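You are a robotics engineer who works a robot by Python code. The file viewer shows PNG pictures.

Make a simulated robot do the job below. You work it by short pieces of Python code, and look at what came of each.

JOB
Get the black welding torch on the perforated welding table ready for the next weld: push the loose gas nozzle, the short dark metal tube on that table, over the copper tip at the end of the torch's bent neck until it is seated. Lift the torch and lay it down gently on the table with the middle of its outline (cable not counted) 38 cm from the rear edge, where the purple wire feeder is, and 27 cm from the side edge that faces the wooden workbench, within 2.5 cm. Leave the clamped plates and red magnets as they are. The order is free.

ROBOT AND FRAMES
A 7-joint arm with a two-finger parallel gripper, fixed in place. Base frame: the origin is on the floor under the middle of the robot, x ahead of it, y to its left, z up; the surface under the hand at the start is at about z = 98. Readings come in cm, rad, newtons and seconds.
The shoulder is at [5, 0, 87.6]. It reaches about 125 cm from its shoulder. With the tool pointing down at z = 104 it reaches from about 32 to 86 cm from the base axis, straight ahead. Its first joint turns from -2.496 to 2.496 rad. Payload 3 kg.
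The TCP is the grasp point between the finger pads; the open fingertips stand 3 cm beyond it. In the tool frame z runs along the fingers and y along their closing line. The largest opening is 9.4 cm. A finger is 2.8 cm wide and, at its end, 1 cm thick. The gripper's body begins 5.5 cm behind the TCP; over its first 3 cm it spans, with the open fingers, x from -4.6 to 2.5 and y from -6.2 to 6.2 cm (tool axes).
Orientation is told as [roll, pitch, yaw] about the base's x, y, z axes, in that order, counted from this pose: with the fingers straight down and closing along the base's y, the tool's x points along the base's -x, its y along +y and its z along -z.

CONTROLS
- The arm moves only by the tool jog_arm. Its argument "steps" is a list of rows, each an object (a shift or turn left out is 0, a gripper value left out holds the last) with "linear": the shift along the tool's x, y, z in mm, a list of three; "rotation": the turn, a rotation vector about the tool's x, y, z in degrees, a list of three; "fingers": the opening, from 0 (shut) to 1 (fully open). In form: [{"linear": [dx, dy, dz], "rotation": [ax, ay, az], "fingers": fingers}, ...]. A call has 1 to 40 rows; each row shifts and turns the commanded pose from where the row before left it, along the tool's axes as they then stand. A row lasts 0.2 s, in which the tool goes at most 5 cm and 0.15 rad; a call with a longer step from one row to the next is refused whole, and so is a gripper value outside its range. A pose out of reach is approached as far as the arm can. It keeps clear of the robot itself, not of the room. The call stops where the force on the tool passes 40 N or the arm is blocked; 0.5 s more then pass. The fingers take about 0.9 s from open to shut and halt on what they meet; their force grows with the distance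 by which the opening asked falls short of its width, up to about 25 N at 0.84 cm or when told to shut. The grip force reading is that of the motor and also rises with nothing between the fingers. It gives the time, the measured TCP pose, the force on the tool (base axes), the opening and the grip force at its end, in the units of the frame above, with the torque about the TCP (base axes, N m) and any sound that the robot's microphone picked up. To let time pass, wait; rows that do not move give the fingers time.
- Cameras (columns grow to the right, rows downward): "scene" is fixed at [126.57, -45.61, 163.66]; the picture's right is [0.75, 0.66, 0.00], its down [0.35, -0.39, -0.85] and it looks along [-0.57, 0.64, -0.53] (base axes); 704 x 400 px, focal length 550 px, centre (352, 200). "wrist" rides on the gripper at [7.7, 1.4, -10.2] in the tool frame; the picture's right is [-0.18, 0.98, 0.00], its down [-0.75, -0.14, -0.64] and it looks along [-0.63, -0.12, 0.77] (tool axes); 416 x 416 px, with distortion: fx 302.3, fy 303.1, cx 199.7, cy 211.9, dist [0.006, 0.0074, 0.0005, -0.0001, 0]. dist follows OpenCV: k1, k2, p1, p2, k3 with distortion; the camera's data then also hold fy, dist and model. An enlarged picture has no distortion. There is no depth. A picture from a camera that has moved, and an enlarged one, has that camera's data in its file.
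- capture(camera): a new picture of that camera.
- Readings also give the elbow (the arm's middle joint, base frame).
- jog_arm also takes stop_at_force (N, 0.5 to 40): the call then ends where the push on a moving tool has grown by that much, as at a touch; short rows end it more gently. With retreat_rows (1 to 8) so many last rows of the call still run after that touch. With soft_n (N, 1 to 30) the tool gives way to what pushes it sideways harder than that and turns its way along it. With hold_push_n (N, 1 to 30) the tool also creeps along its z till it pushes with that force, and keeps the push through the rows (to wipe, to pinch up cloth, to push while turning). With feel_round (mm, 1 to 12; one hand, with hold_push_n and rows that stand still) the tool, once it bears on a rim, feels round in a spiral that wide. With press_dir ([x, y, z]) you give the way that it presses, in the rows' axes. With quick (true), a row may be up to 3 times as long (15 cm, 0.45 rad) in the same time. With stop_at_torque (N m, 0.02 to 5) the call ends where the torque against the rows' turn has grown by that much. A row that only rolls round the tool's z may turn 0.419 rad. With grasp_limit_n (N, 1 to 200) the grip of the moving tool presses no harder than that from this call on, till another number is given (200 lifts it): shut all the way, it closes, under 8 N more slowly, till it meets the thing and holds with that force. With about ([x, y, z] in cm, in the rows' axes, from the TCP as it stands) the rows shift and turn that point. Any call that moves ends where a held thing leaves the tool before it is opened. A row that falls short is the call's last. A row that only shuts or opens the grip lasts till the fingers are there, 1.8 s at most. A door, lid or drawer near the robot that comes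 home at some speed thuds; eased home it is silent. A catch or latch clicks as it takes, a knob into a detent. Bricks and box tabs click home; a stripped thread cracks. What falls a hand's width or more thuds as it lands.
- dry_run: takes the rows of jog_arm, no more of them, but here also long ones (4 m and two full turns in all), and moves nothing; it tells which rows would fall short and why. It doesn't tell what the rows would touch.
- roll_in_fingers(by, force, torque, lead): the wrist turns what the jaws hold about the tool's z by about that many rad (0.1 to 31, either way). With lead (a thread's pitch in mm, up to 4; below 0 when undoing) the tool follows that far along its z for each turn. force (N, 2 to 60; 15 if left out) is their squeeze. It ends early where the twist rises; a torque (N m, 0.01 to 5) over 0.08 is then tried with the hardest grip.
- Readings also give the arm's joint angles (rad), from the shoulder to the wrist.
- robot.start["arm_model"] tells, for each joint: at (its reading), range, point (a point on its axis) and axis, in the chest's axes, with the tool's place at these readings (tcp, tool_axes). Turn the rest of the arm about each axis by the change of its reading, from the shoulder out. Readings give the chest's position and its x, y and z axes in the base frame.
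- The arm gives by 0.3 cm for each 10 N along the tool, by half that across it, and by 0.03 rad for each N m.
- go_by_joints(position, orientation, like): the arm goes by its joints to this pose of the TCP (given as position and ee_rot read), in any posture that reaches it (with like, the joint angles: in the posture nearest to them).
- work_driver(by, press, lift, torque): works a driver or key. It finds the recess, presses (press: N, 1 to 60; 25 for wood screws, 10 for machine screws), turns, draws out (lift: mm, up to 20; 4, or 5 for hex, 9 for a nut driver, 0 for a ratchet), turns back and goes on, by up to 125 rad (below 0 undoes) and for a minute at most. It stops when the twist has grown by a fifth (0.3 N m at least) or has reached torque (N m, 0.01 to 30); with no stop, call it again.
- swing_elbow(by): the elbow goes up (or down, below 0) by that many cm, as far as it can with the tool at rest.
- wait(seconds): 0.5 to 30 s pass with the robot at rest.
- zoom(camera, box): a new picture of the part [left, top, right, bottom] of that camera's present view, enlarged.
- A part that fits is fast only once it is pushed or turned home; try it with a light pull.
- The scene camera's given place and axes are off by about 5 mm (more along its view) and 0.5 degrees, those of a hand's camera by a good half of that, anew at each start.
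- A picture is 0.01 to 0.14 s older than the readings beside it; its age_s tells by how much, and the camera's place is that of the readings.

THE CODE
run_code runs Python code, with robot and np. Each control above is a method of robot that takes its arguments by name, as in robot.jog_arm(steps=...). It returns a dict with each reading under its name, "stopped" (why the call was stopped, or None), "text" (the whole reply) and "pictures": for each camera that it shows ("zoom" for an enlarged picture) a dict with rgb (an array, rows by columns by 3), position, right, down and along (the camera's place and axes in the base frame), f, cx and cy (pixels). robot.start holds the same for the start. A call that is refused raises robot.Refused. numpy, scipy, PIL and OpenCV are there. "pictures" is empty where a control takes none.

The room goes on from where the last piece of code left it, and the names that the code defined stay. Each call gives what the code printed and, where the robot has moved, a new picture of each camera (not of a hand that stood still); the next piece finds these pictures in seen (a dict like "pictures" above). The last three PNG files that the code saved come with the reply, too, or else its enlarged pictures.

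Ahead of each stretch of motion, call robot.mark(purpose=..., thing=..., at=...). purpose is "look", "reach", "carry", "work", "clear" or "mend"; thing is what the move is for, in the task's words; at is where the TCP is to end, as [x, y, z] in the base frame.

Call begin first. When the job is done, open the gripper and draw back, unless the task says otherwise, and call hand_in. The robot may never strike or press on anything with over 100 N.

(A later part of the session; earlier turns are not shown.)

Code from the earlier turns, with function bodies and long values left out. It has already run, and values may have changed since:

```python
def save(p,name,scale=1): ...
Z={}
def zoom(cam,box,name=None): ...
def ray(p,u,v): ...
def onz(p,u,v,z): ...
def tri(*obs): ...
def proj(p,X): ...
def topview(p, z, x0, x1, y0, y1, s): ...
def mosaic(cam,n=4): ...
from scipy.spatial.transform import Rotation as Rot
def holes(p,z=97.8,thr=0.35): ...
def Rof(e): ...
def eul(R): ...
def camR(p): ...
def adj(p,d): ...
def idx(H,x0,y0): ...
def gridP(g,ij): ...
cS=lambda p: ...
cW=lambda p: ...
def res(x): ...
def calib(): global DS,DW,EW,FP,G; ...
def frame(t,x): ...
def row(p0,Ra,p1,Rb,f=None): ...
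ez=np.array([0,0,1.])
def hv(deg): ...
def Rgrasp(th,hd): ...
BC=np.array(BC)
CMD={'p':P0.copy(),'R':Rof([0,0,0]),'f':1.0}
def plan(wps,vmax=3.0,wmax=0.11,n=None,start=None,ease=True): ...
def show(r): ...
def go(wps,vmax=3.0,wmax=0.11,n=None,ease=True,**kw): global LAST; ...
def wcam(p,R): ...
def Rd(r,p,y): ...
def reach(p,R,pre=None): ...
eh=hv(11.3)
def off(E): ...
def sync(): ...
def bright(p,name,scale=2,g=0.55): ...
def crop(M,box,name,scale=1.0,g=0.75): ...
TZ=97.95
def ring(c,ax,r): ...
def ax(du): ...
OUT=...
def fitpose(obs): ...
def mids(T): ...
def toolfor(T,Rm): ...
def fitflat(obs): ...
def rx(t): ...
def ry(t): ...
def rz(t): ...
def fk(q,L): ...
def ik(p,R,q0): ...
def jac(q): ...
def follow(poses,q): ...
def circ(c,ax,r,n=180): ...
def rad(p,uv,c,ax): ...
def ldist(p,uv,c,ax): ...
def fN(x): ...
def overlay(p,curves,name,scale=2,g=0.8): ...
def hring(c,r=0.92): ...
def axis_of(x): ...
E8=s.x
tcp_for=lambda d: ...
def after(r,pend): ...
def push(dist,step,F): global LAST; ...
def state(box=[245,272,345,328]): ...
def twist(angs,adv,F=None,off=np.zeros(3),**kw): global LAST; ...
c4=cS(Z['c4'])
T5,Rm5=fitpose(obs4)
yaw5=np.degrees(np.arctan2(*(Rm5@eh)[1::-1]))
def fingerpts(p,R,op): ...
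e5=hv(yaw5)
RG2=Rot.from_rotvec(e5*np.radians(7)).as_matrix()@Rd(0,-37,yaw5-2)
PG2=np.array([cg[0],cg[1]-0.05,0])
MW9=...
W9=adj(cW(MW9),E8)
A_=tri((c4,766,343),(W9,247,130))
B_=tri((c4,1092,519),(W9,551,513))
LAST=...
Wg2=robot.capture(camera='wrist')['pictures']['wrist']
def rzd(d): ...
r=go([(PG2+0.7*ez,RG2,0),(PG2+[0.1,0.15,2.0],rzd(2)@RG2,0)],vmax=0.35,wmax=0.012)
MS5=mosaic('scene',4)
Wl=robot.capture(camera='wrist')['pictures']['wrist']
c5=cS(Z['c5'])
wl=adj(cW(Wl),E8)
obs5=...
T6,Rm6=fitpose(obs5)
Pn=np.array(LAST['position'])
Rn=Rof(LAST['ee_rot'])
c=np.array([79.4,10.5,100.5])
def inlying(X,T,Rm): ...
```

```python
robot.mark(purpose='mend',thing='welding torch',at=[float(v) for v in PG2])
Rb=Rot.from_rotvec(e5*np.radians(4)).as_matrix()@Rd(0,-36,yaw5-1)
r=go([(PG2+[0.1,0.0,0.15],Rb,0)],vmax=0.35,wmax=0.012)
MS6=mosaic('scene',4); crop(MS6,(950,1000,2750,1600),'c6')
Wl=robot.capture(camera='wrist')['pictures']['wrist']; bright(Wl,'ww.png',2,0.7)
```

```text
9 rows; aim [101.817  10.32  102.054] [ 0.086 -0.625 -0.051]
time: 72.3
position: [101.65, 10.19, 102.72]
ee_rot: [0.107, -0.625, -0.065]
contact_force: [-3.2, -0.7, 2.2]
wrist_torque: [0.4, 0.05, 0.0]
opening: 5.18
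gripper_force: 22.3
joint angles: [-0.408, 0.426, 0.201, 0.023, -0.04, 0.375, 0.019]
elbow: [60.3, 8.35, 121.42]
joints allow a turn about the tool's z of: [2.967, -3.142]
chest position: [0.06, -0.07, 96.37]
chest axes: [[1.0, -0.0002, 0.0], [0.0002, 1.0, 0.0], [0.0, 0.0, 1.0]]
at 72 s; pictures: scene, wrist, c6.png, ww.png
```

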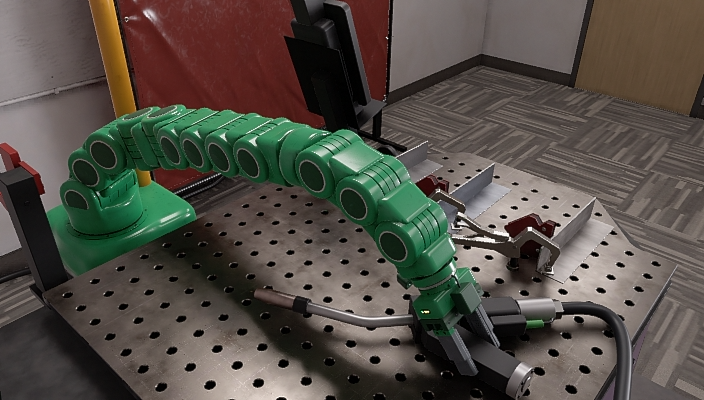

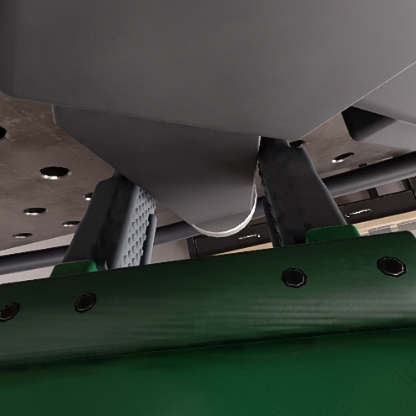

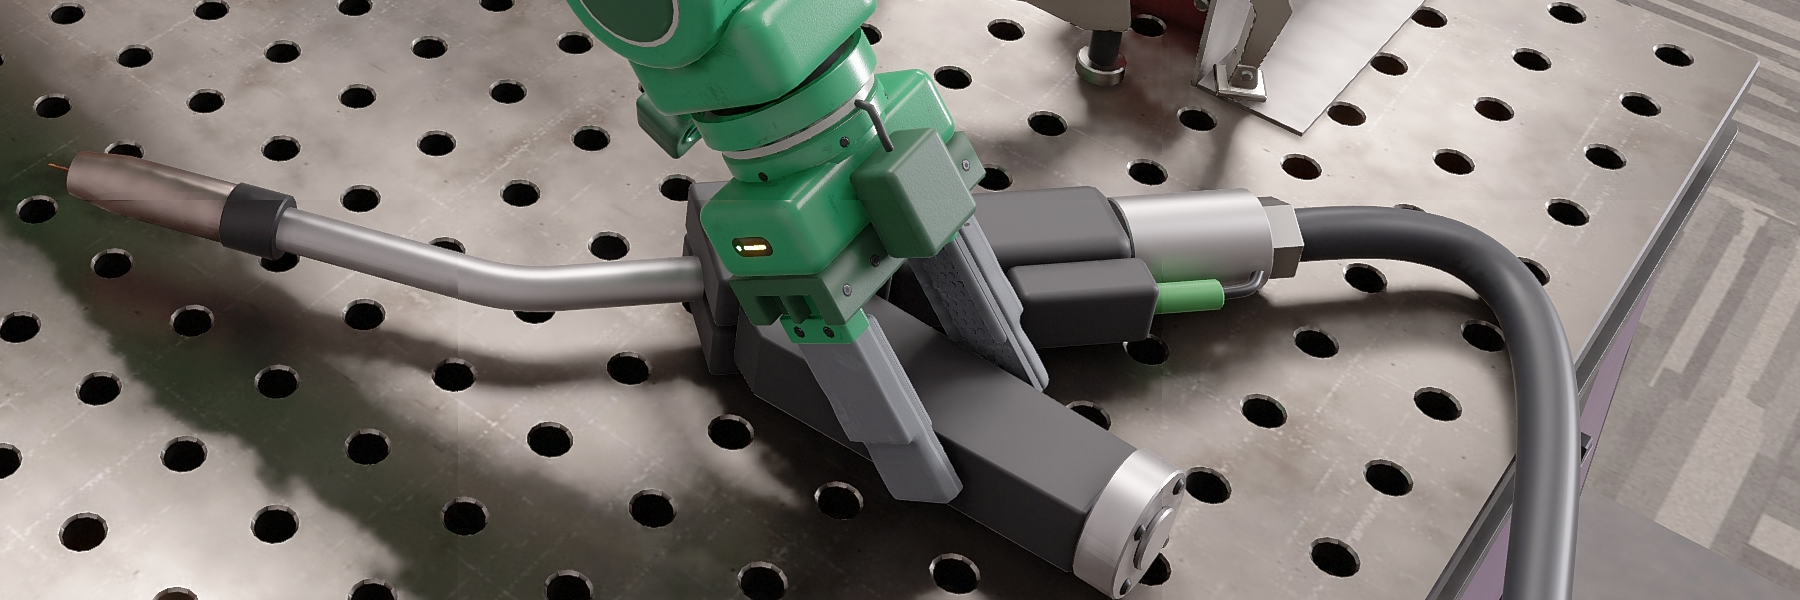

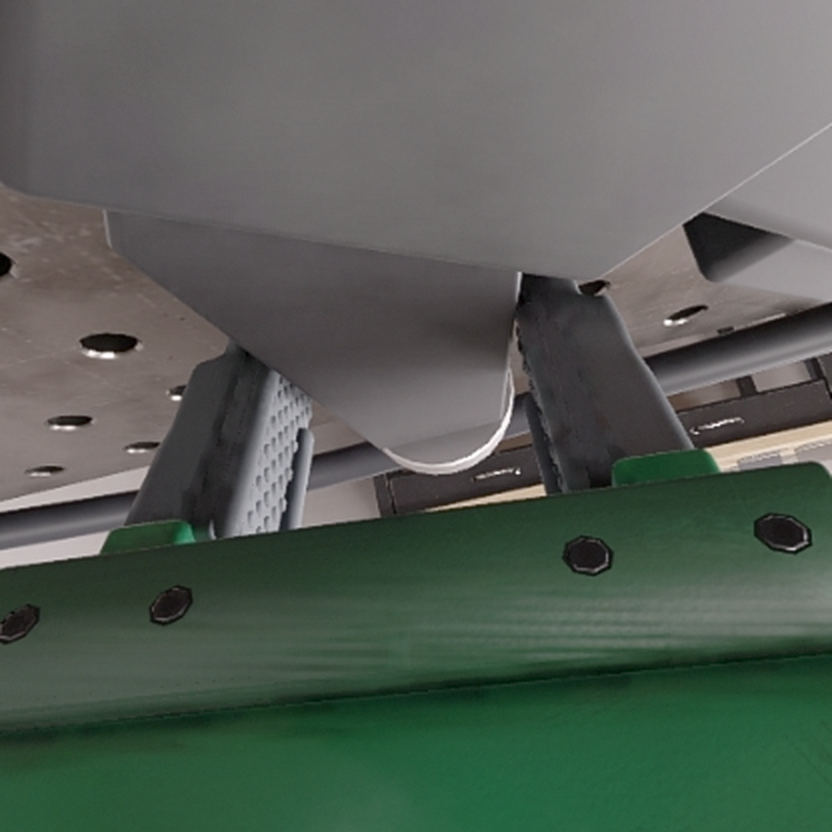

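```python
c6=cS(Z['c6']); wl=adj(cW(Wl),E8)
obs6=[(c6,'wire',(48,164),1),(c6,'boss',(1161,539),1),(c6,'nut',(1302,246),1),(c6,'green',(1223,294),1),(c6,'B',(1085,514),1),(c6,'blk0',(692,186),1),(c6,'Abot',(754,394),.5),
 (wl,'w1',(12/2,185/2),.4),(wl,'w2',(585/2,279/2),1),(wl,'wD',(502/2,422/2),1),(wl,'B',(385/2,449/2),1),(wl,'A',(112/2,247/2),1)]
T7,Rm7=fitpose(obs6); print(mids(T7))
yaw7=np.degrees(np.arctan2(*(Rm7@eh)[1::-1])); e7=hv(yaw7)
cg=T7(np.array([79.4,10.42,100.5])+0.47*eh)[0]; print(yaw7,cg,T7(BC[2]))
RG3=Rd(0,-36,yaw7); PG3=np.array([cg[0],cg[1],0]); PG3[2]=TZ+0.1-fingerpts(PG3,RG3,5.8)[:,2].min(); print(PG3)
robot.mark(purpose='mend',thing='welding torch',at=[float(v) for v in PG3])
r=robot.jog_arm(steps=[{'fingers':0.62}]); LAST=r; CMD['f']=0.62; show(r)
print('dev',np.array(r['position'])-CMD['p'])
if abs(r['position'][2]-CMD['p'][2])<0.25:
    r=go([(PG3,RG3,0.62)],vmax=0.35,wmax=0.03,stop_at_force=5)
bright(zoom('scene',[400,290,540,395],'z_b'),'z_b.png',2,0.55)
```

```text
shift [21.141 -0.242  0.057] rot deg [  0.204   0.092 -10.189] res [-0.8  1.6 -0.8  2.4  0.2  0.6 -1.4 -0.8 -0.7  1.9  0.7  1.2 -0.   0.8 -2.3  0.5  6.7 -0.6 -0.4  0.7 -3.4  1.5  1.   1.6]
{'cap': np.float64(0.07), 'rear': np.float64(0.14), 'block': np.float64(0.03), 'tip': np.float64(3.18), 'wire': np.float64(3.18)}
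[[88.607 13.251]
 [89.435 13.594]]
1.1113843510794281 [100.997  10.189 100.557] [[ 97.566  13.404 103.116]]
[100.997  10.189 101.3  ]
time: 74.0
position: [101.44, 10.28, 102.97]
ee_rot: [0.107, -0.629, -0.066]
contact_force: [-0.1, 0.7, 0.1]
mean force: [0.06, -0.22, -3.59]
wrist_torque: [0.01, -0.01, 0.01]
opening: 5.78
gripper_force: 0.2
joint angles: [-0.41, 0.421, 0.202, 0.028, -0.049, 0.37, 0.024]
elbow: [60.17, 8.23, 121.73]
joints allow a turn about the tool's z of: [2.967, -3.142]
chest position: [0.06, -0.07, 96.37]
chest axes: [[1.0, -0.0002, -0.0001], [0.0002, 1.0, 0.0], [0.0001, 0.0, 1.0]]
dev [-0.377 -0.04   0.916]
z_b {'position': array([126.57, -45.61, 163.66]), 'right': array([0.748, 0.664, 0.   ]), 'down': array([ 0.349, -0.393, -0.851]), 'along': array([-0.565,  0.636, -0.525]), 'f': 2093.3, 'cx': -97.5, 'cy': -342.9, 'age_s': 0.112, 'rgb': (400, 704, 3)}
at 74 s; pictures: scene, wrist, z_b.png
```

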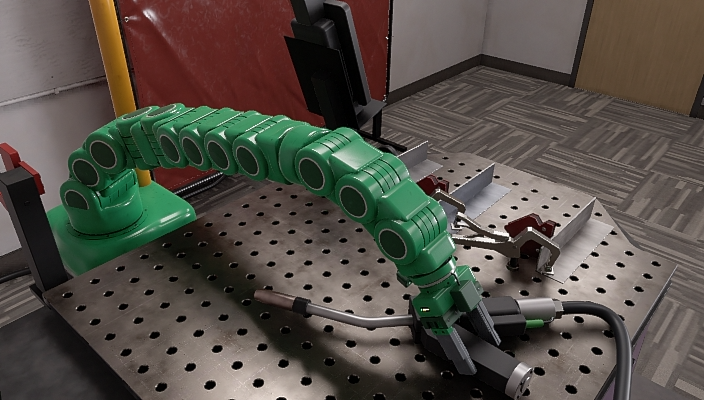

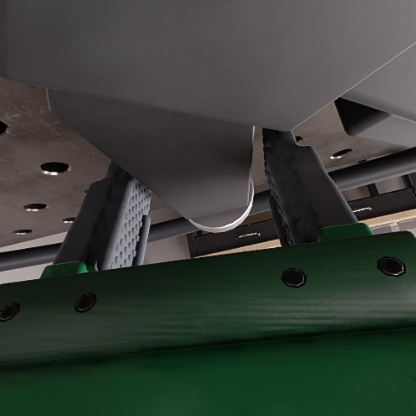

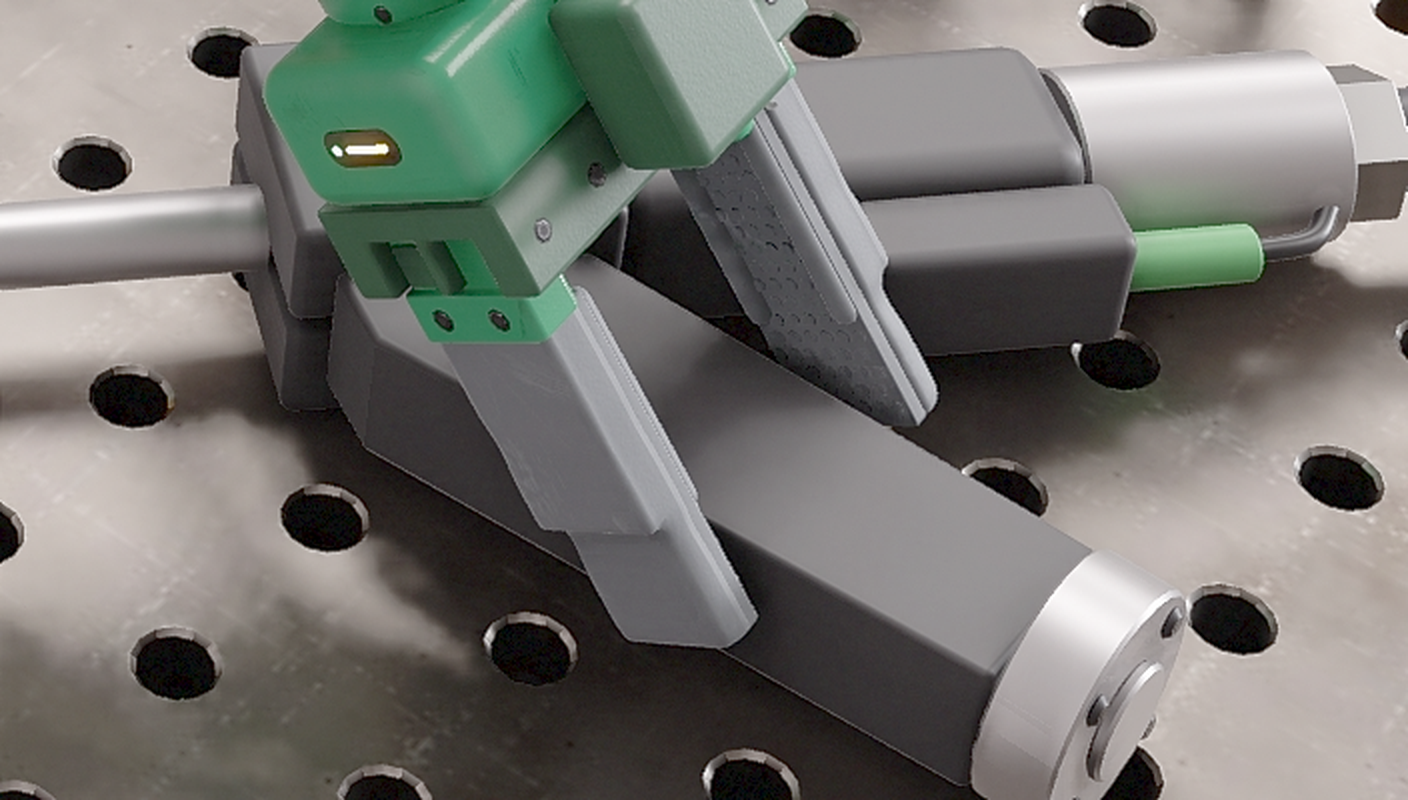

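```python
r=go([(PG3,RG3,0.62)],vmax=0.35,wmax=0.03,stop_at_force=5)
print('dev',np.array(r['position'])-CMD['p'],np.array(r['ee_rot'])-eul(RG3))
```

```text
7 rows; aim [100.997  10.189 101.3  ] [ 0.    -0.628  0.019]
time: 75.7
position: [101.01, 10.21, 101.35]
ee_rot: [0.001, -0.628, 0.019]
contact_force: [0.3, 0.5, 1.5]
wrist_torque: [-0.01, -0.12, 0.09]
opening: 5.8
gripper_force: 0.1
joint angles: [-0.424, 0.41, 0.201, 0.054, -0.136, 0.346, 0.012]
elbow: [59.88, 9.15, 122.06]
joints allow a turn about the tool's z of: [2.967, -3.142]
chest position: [0.06, -0.06, 96.37]
chest axes: [[1.0, -0.0002, -0.0001], [0.0002, 1.0, 0.0], [0.0001, 0.0, 1.0]]
dev [0.013 0.021 0.05 ] [ 0.001  0.    -0.   ]
at 76 s; pictures: scene, wrist
```

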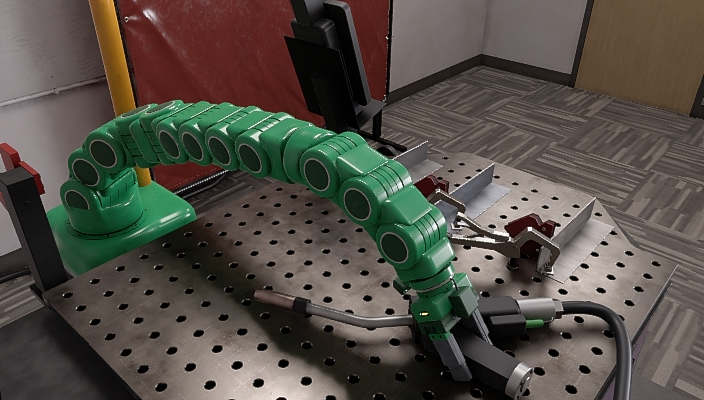

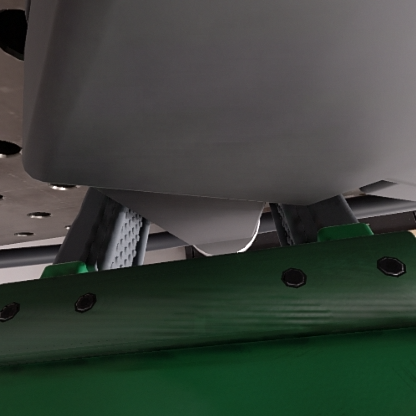

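```python
r=robot.jog_arm(steps=[{'fingers':0.0}]); LAST=r; CMD['f']=0.0; print(r['opening'],r['contact_force'],r['wrist_torque'],r['position'],r['ee_rot'])
Pg3=np.array(r['position']); Rg3=Rof(r['ee_rot'])
robot.mark(purpose='carry',thing='welding torch',at=[101.9,10.9,101.4])
def rod(d,yaw): return Rot.from_rotvec(hv(yaw)*np.radians(d)).as_matrix()
r=go([(PG3+0.7*ez,RG3,0),(PG3+[0.0,0.1,2.2],rod(2,yaw7+2.5)@rzd(2.5)@RG3,0)],vmax=0.35,wmax=0.014)
MS7=mosaic('scene',4); crop(MS7,(950,1000,2750,1600),'c7')
Wl=robot.capture(camera='wrist')['pictures']['wrist']; bright(Wl,'ww.png',2,0.7)
```

```text
5.29 [0.0, 2.5, 1.3] [0.01, 0.01, 0.02] [100.96, 10.22, 101.22] [0.001, -0.628, 0.021]
10 rows; aim [100.997  10.289 103.5  ] [ 0.043 -0.628  0.038]
time: 78.9
position: [101.02, 10.22, 102.89]
ee_rot: [0.025, -0.629, 0.039]
contact_force: [-1.1, -0.4, -14.5]
wrist_torque: [-0.41, -0.15, -0.43]
opening: 5.45
gripper_force: 24.8
joint angles: [-0.4, 0.408, 0.19, 0.047, -0.086, 0.36, -0.033]
elbow: [59.89, 8.19, 122.74]
joints allow a turn about the tool's z of: [2.967, -3.142]
chest position: [0.08, -0.06, 96.37]
chest axes: [[1.0, -0.0002, -0.0003], [0.0002, 1.0, 0.0], [0.0003, 0.0, 1.0]]
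at 79 s; pictures: scene, wrist, c7.png, ww.png
```

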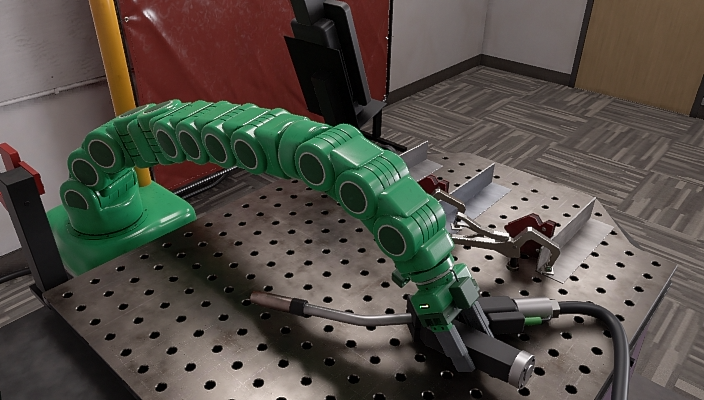

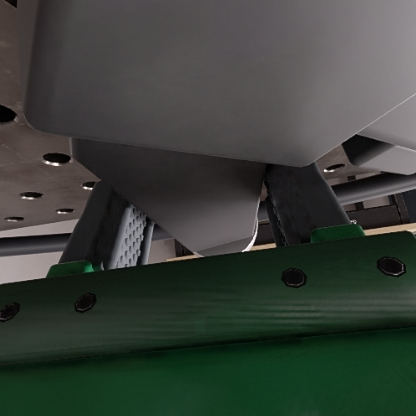

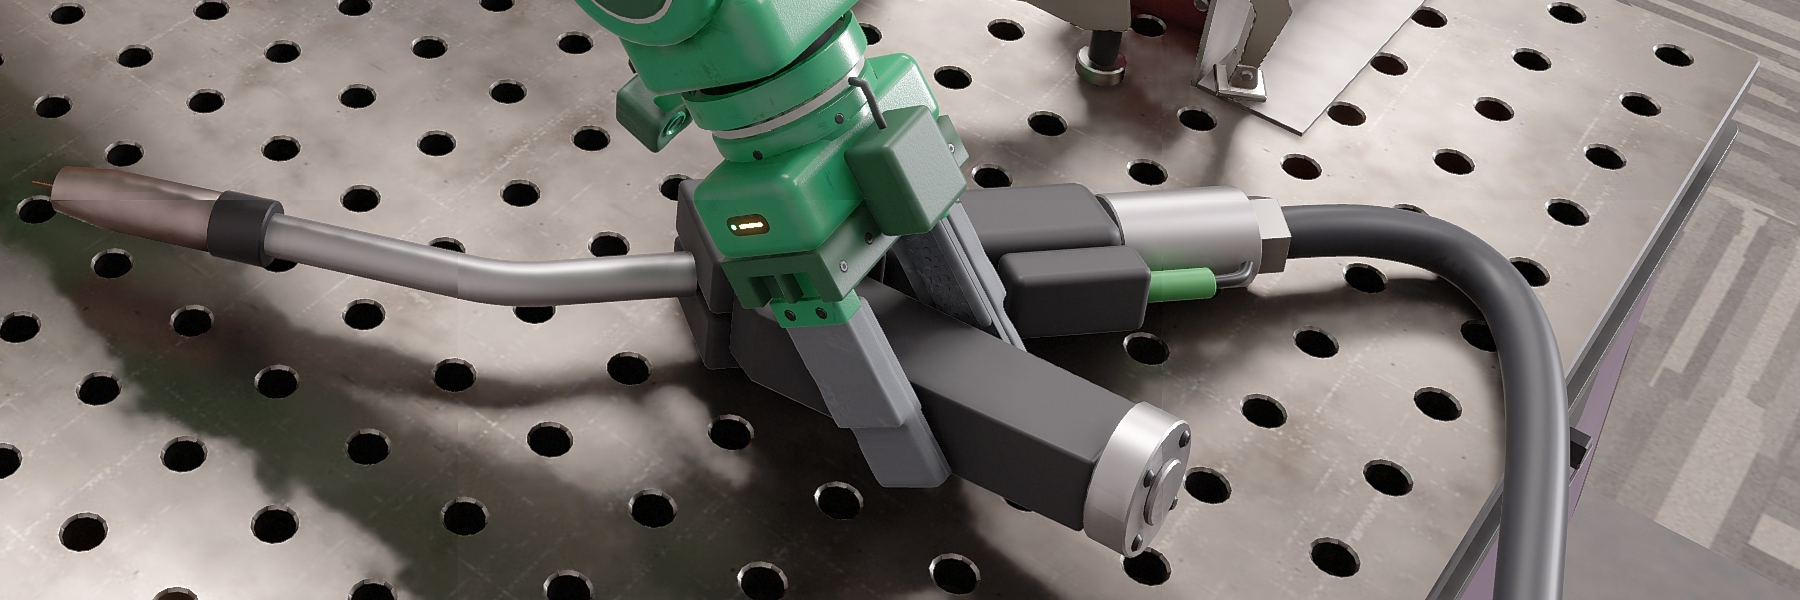

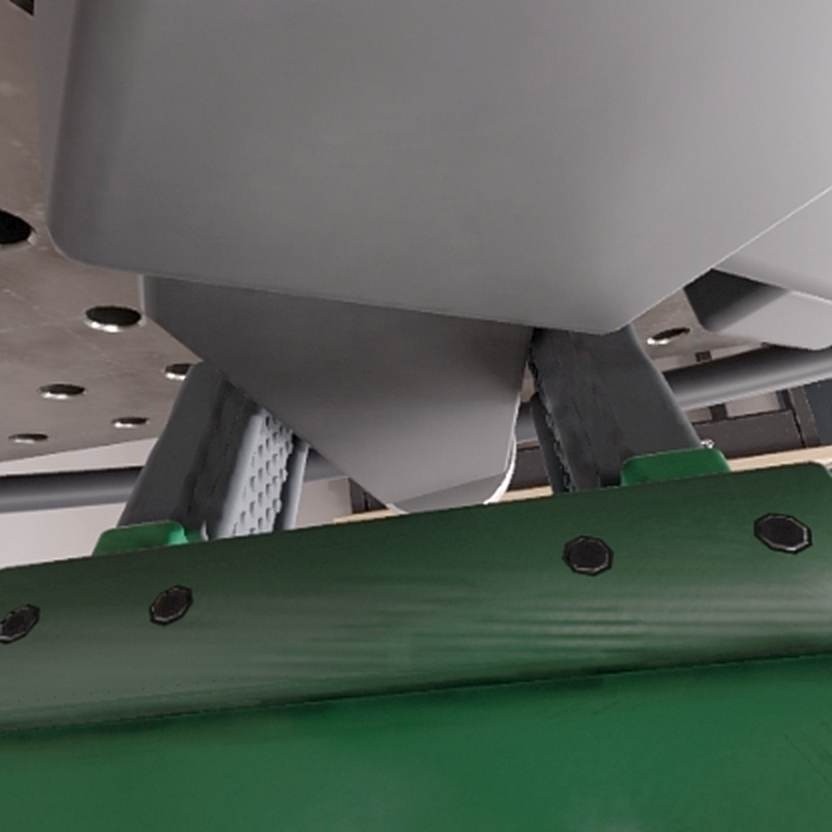

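```python
def report(T,Rm):
    Pn=np.array(LAST['position']);Rn=Rof(LAST['ee_rot']); op=LAST['opening']
    print('mids',mids(T).ravel(),'rel. to lying',np.degrees(Rot.from_matrix(Rm@Rm7.T).as_rotvec()))
    print('block bottom',T(OUT['block'])[:,2]-TZ,'rear',T(OUT['rear'])[:,2].min()-T7(OUT['rear'])[:,2].min())
    il=lambda X:T7((np.atleast_2d(X)-T(c)[0])@Rm+c)
    print('TCP in lying frame',il(Pn),'tips',il(fingerpts(Pn,Rn,op))[::2].ravel())
    print('rib ends',il([Pn+Rn@np.array([sx*1.15,sy*(op/2-.3),0.15]) for sy in (-1,1) for sx in (1,-1)]).ravel())
    print('in-hand rot',np.degrees(Rot.from_matrix(Rg3@Rn.T@Rm@Rm7.T).as_rotvec()))
c7=cS(Z['c7']); wl=adj(cW(Wl),E8)
obs=[(c7,'wire',(32,182),1),(c7,'boss',(1166,493),1),(c7,'nut',(1290,237),1),(c7,'green',(1215,283),1),(c7,'B',(1093,464),1),(c7,'blk0',(682,183),1),(c7,'Abot',(749,380),.5),
 (wl,'w1',(68/2,253/2),.7),(wl,'w2',(607/2,332/2),1),(wl,'wD',(508/2,470/2),1),(wl,'B',(393/2,503/2),1),(wl,'A',(147/2,314/2),1)]
T8,Rm8=fitpose(obs); report(T8,Rm8)
```

```text
shift [20.976 -0.308  1.256] rot deg [-5.285 -5.172 -8.594] res [ 0.3  0.7  1.9  2.5 -1.6  0.5 -3.  -1.5 -1.9  0.7  0.7  1.   1.1  1.2 -0.3  1.4  3.8 -1.  -1.   2.3 -4.7  1.9  1.7 -0.2]
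{'cap': np.float64(2.06), 'rear': np.float64(-0.0), 'block': np.float64(-0.05), 'tip': np.float64(3.09), 'wire': np.float64(3.03)}
mids [88.619 12.723 89.435 13.091] rel. to lying [-5.927 -4.755  1.576]
block bottom [ 0.251 -0.05   0.714  1.042] rear -0.14062982947487512
TCP in lying frame [[101.276  10.153 101.63 ]] tips [101.698   7.785  98.011 104.089   7.648  99.463 101.585  13.368  98.723 103.975  13.232 100.174]
rib ends [100.421   7.822 100.601 102.385   7.71  101.793 100.323  12.632 101.214 102.287  12.52  102.406]
in-hand rot [-7.115 -4.62  -0.214]
at 79 s; pictures: none, as the robot has not moved
```

```python
r=go([(PG3+[-0.2,0.1,3.6],rod(4,yaw7+2.5)@rzd(2.5)@Rd(0,-35,yaw7),0)],vmax=0.35,wmax=0.014)
def look(nm):
    global Wl
    p=robot.zoom(camera='scene',box=[235,250,411,350])['pictures']['zoom']
    M=mosaic('scene',4); crop(M,(950,1000,2750,1600),nm)
    Wl=robot.capture(camera='wrist')['pictures']['wrist']; bright(Wl,'ww.png',2,0.7)
look('c8')
```

```text
8 rows; aim [100.797  10.289 104.9  ] [ 0.085 -0.609  0.014]
time: 80.9
position: [100.71, 10.21, 104.89]
ee_rot: [0.058, -0.605, 0.022]
contact_force: [-1.8, -1.5, -18.4]
wrist_torque: [-0.68, -0.07, -0.41]
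opening: 5.52
gripper_force: 24.5
joint angles: [-0.386, 0.415, 0.183, 0.019, -0.049, 0.396, -0.035]
elbow: [59.76, 7.94, 123.43]
joints allow a turn about the tool's z of: [2.967, -3.142]
chest position: [0.08, -0.06, 96.37]
chest axes: [[1.0, -0.0002, -0.0004], [0.0002, 1.0, -0.0001], [0.0004, 0.0001, 1.0]]
at 81 s; pictures: scene, wrist, c8.png, ww.png
```

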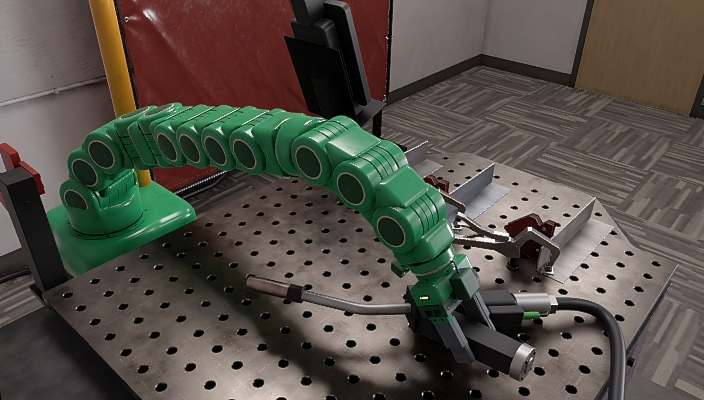

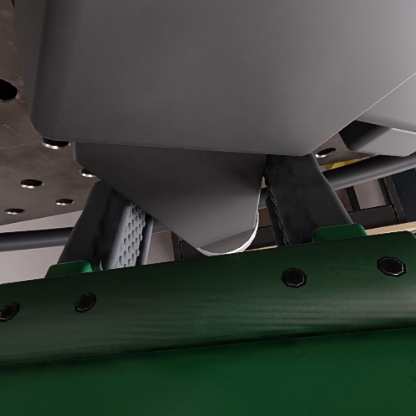

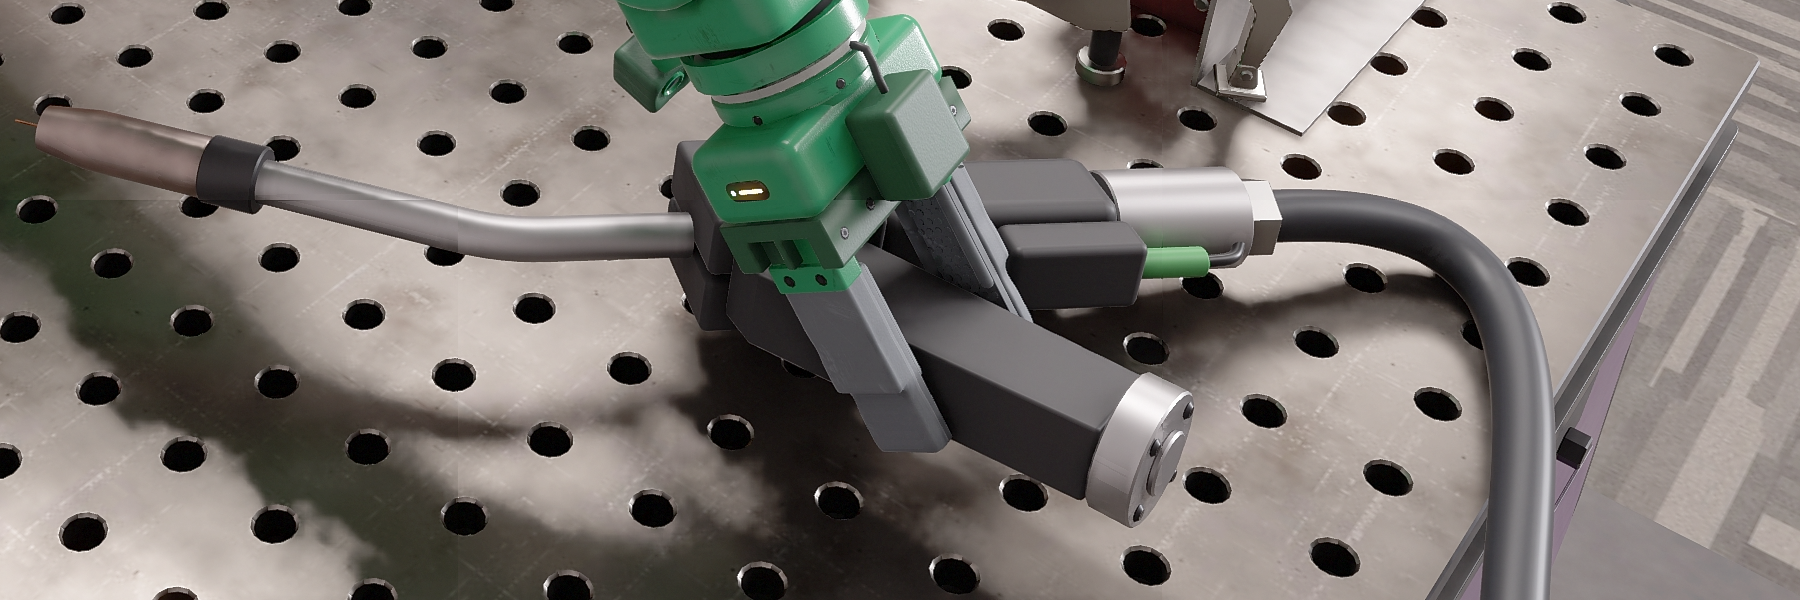

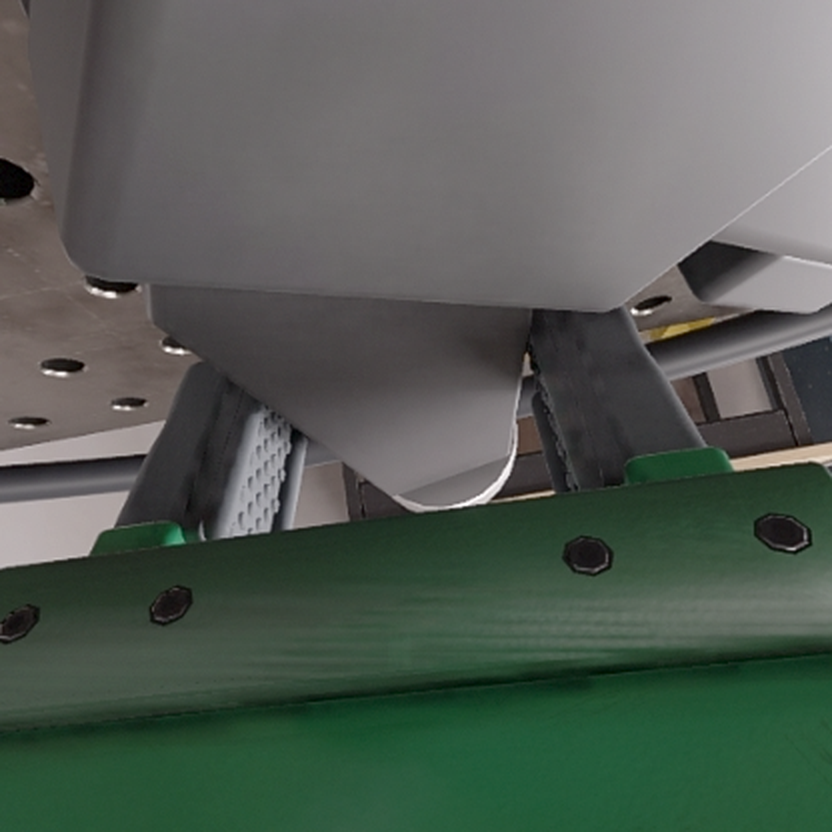

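```python
c8=cS(Z['c8']); wl=adj(cW(Wl),E8)
obs=[(c8,'wire',(14,121),1),(c8,'boss',(1169,464),1),(c8,'nut',(1281,220),1),(c8,'green',(1208,262),1),(c8,'B',(1098,429),1),(c8,'blk0',(681,145),1),(c8,'Abot',(748,341),.5),
 (wl,'w1',(83/2,271/2),.7),(wl,'w2',(609/2,309/2),1),(wl,'wD',(512/2,455/2),1),(wl,'B',(393/2,496/2),1),(wl,'A',(153/2,324/2),1)]
T9,Rm9=fitpose(obs); report(T9,Rm9)
def cable(cs,wl,su,wu):
    cw=np.array(wu)/2; cwl=np.vstack([np.linspace(cw[i],cw[i+1],60) for i in range(len(cw)-1)])
    for uv in su:
        b=min([tri((cs,*uv),(wl,*q))+(q,) for q in cwl],key=lambda t:t[1][0]); print(uv,b[0],round(b[1][0],2),b[2])
cable(c8,wl,[(1500,300),(1520,400),(1522,500),(1520,595)],[(0,484),(140,473),(320,447),(525,400),(660,362),(830,312)])
bright(zoom('scene',[420,285,530,365],'z_b'),'z_b.png',2,0.55)
```

```text
shift [20.761 -0.356  2.998] rot deg [-8.053 -3.319 -7.637] res [ 0.7  0.1  1.7  0.4 -0.8  0.4 -2.7 -1.4 -0.5  0.9 -0.4 -0.8 -0.2  1.4  0.1  0.4  0.  -0.7 -2.   2.  -1.8  1.7  2.1 -0.6]
{'cap': np.float64(3.42), 'rear': np.float64(0.73), 'block': np.float64(1.67), 'tip': np.float64(6.66), 'wire': np.float64(6.69)}
mids [88.509 12.442 89.321 12.82 ] rel. to lying [-8.52  -2.667  2.533]
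block bottom [2.365 1.671 2.437 3.159] rear 0.5871458430978294
TCP in lying frame [[101.152  10.094 101.916]] tips [101.583   7.947  98.136 103.951   7.667  99.602 101.552  13.536  99.255 103.92   13.255 100.722]
rib ends [100.272   7.823 100.706 102.218   7.592 101.91  100.246  12.647 101.672 102.191  12.416 102.877]
in-hand rot [-11.229  -3.836   0.55 ]
(1500, 300) [115.719  29.868 100.277] 0.89 [415. 156.]
(1520, 400) [117.836  27.425  99.286] 0.01 [381.864 165.746]
(1522, 500) [119.645  22.455  99.337] 0.02 [325.424 182.288]
(1520, 595) [121.109  18.01   99.395] 0.01 [280.805 194.847]
z_b {'position': array([126.57, -45.61, 163.66]), 'right': array([0.748, 0.664, 0.   ]), 'down': array([ 0.349, -0.393, -0.851]), 'along': array([-0.565,  0.636, -0.525]), 'f': 2747.5, 'cx': -263.0, 'cy': -425.0, 'age_s': 0.13, 'rgb': (400, 704, 3)}
at 81 s; pictures: z_b.png
```

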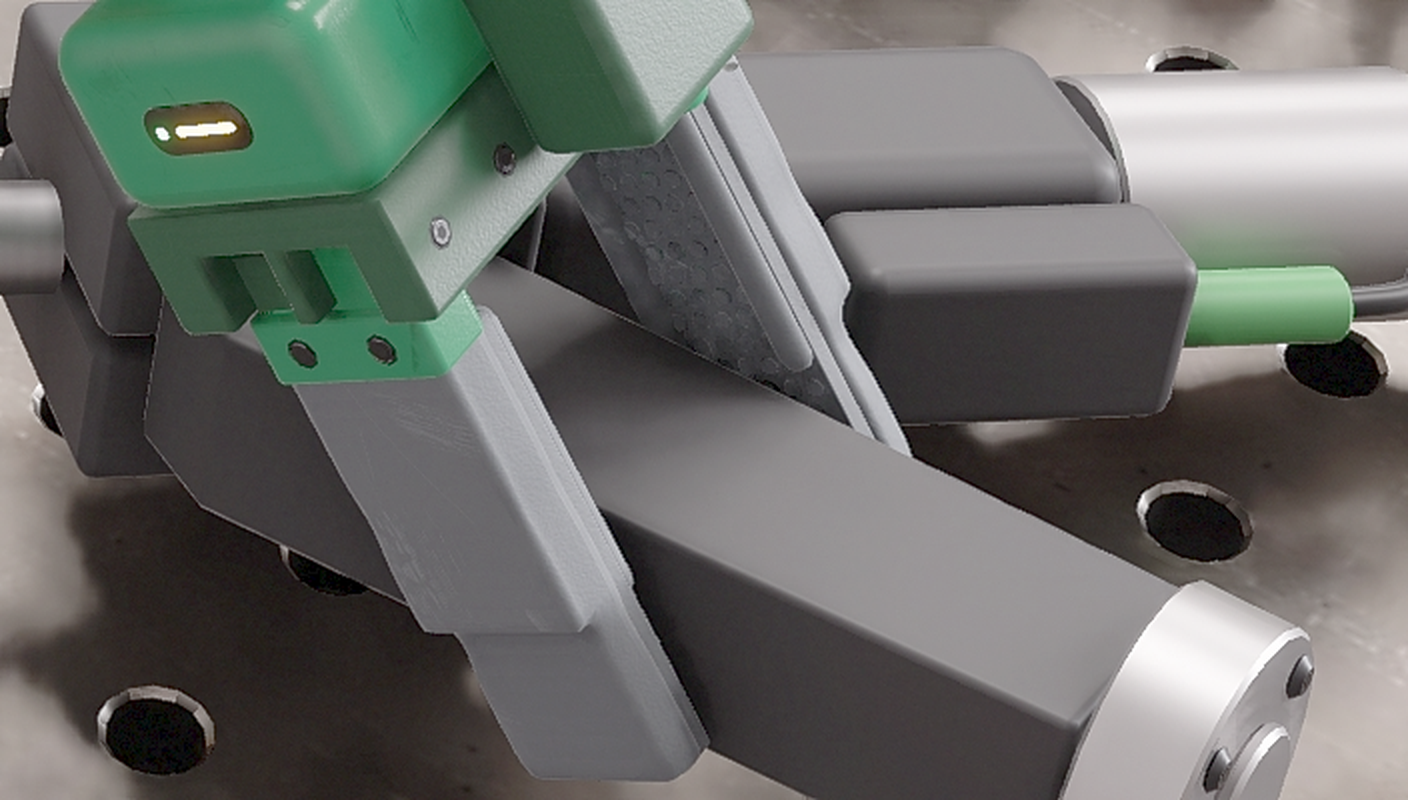

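```python
Wprev=Wl
robot.mark(purpose='carry',thing='welding torch',at=[102.5,10.0,101.8])
r=go([(PG3+[0.2,0.05,4.9],rod(5.5,yaw7+3)@rzd(3)@Rd(0,-35.3,yaw7),0)],vmax=0.35,wmax=0.014)
look('c9')
```

```text
7 rows; aim [101.197  10.239 106.2  ] [ 0.117 -0.613  0.004]
time: 82.4
position: [100.93, 10.22, 106.23]
ee_rot: [0.088, -0.614, 0.01]
contact_force: [-0.9, -0.3, -18.5]
wrist_torque: [-0.62, -0.08, -0.34]
opening: 5.65
gripper_force: 25.1
joint angles: [-0.37, 0.422, 0.178, 0.0, -0.007, 0.414, -0.044]
elbow: [60.13, 7.66, 122.93]
joints allow a turn about the tool's z of: [2.967, -3.142]
chest position: [0.08, -0.06, 96.37]
chest axes: [[1.0, -0.0002, -0.0004], [0.0002, 1.0, -0.0001], [0.0004, 0.0001, 1.0]]
at 82 s; pictures: scene, wrist, c9.png, ww.png
```

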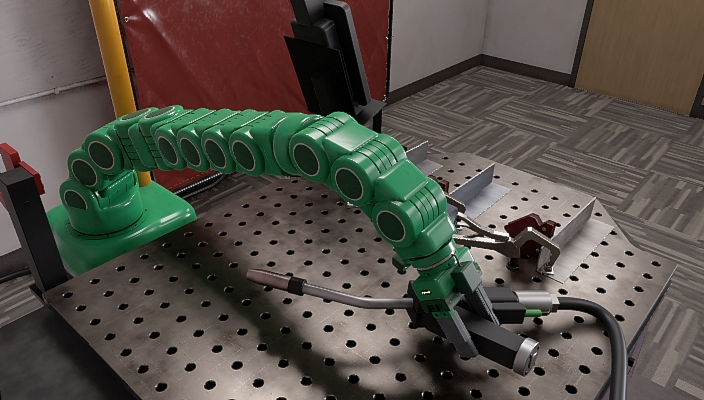

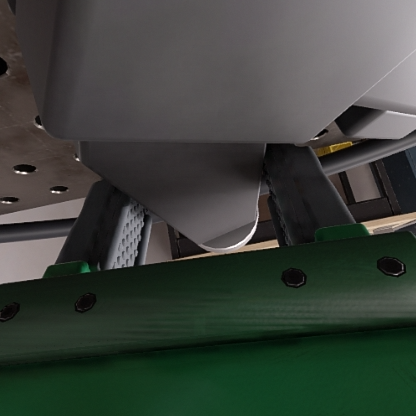

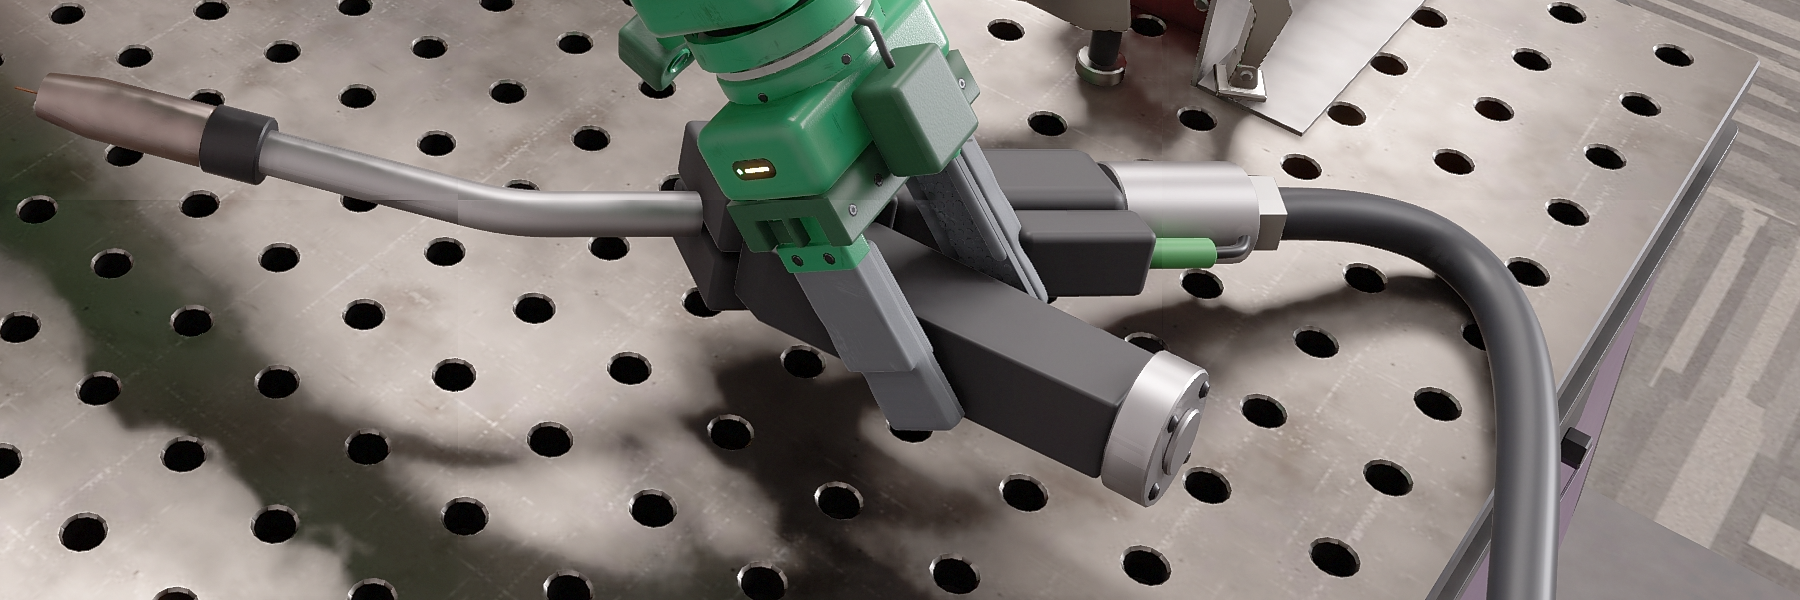

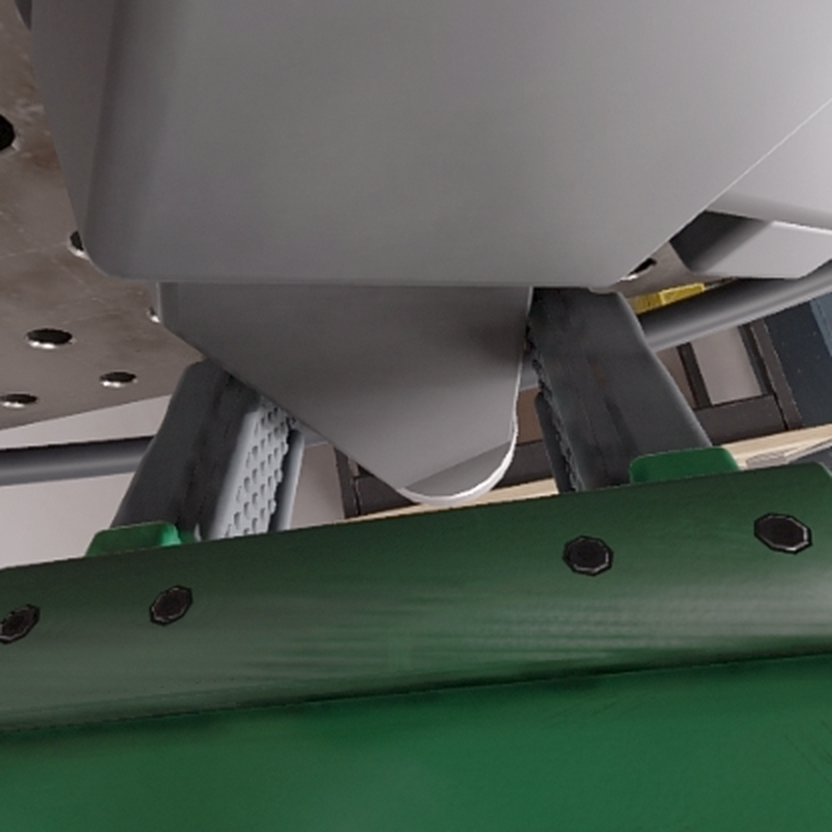

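```python
c9=cS(Z['c9']); wl=adj(cW(Wl),E8)
obs=[(c9,'wire',(15,88),1),(c9,'boss',(1185,442),1),(c9,'nut',(1287,213),1),(c9,'green',(1215,253),1),(c9,'B',(1114,405),1),(c9,'blk0',(688,125),1),(c9,'Abot',(759,320),.5),
 (wl,'w1',(105/2,270/2),.7),(wl,'w2',(605/2,286/2),1),(wl,'wD',(513/2,441/2),1),(wl,'B',(400/2,488/2),1),(wl,'A',(164/2,326/2),1)]
T10,Rm10=fitpose(obs); report(T10,Rm10)
cable(c9,wl,[(1524,400),(1526,500),(1523,595)],[(0,467),(145,454),(320,425),(530,372),(655,328),(830,262)])
bright(zoom('scene',[440,285,510,325],'z_b'),'z_b.png',2,0.55)
bright(zoom('wrist',[235,135,315,215],'w_b'),'w_b.png',2,0.5)
```

```text
shift [21.048 -0.352  4.239] rot deg [-10.413  -3.391  -7.272] res [-1.3  1.6  0.3  1.8 -0.4  1.2 -2.3 -1.4 -0.6  0.8  0.4 -0.9 -1.7  1.3  0.8  1.2  2.9 -1.1 -2.4  2.  -3.5  2.6  2.2 -0.5]
{'cap': np.float64(4.62), 'rear': np.float64(1.24), 'block': np.float64(2.68), 'tip': np.float64(8.55), 'wire': np.float64(8.62)}
mids [88.835 12.346 89.645 12.727] rel. to lying [-10.876  -2.53    2.889]
block bottom [3.596 2.681 3.579 4.524] rear 1.1028912957795853
TCP in lying frame [[101.084  10.024 102.01 ]] tips [101.555   8.063  98.087 103.903   7.674  99.563 101.534  13.692  99.603 103.882  13.304 101.079]
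rib ends [100.21    7.778 100.626 102.139   7.459 101.838 100.192  12.654 101.939 102.12   12.335 103.151]
in-hand rot [-14.984  -3.075   0.632]
(1524, 400) [117.943  27.6    99.229] 0.01 [374.958 146.102]
(1526, 500) [119.785  22.259  99.57 ] 0.02 [316.907 167.729]
(1523, 595) [121.225  17.649  99.801] 0.01 [272.415 183.39 ]
z_b {'position': array([126.57, -45.61, 163.66]), 'right': array([0.748, 0.664, 0.   ]), 'down': array([ 0.349, -0.393, -0.851]), 'along': array([-0.565,  0.636, -0.525]), 'f': 5495.0, 'cx': -878.0, 'cy': -850.0, 'age_s': 0.134, 'rgb': (400, 704, 3)}
w_b {'position': array([ 88.77,  10.83, 110.24]), 'right': array([0.09 , 0.98 , 0.177]), 'down': array([ 0.255, -0.195,  0.947]), 'along': array([ 0.963, -0.04 , -0.267]), 'f': 1573.0, 'cx': -183.6, 'cy': 399.4, 'age_s': 0.119, 'rgb': (416, 416, 3)}
at 82 s; pictures: z_b.png, w_b.png
```

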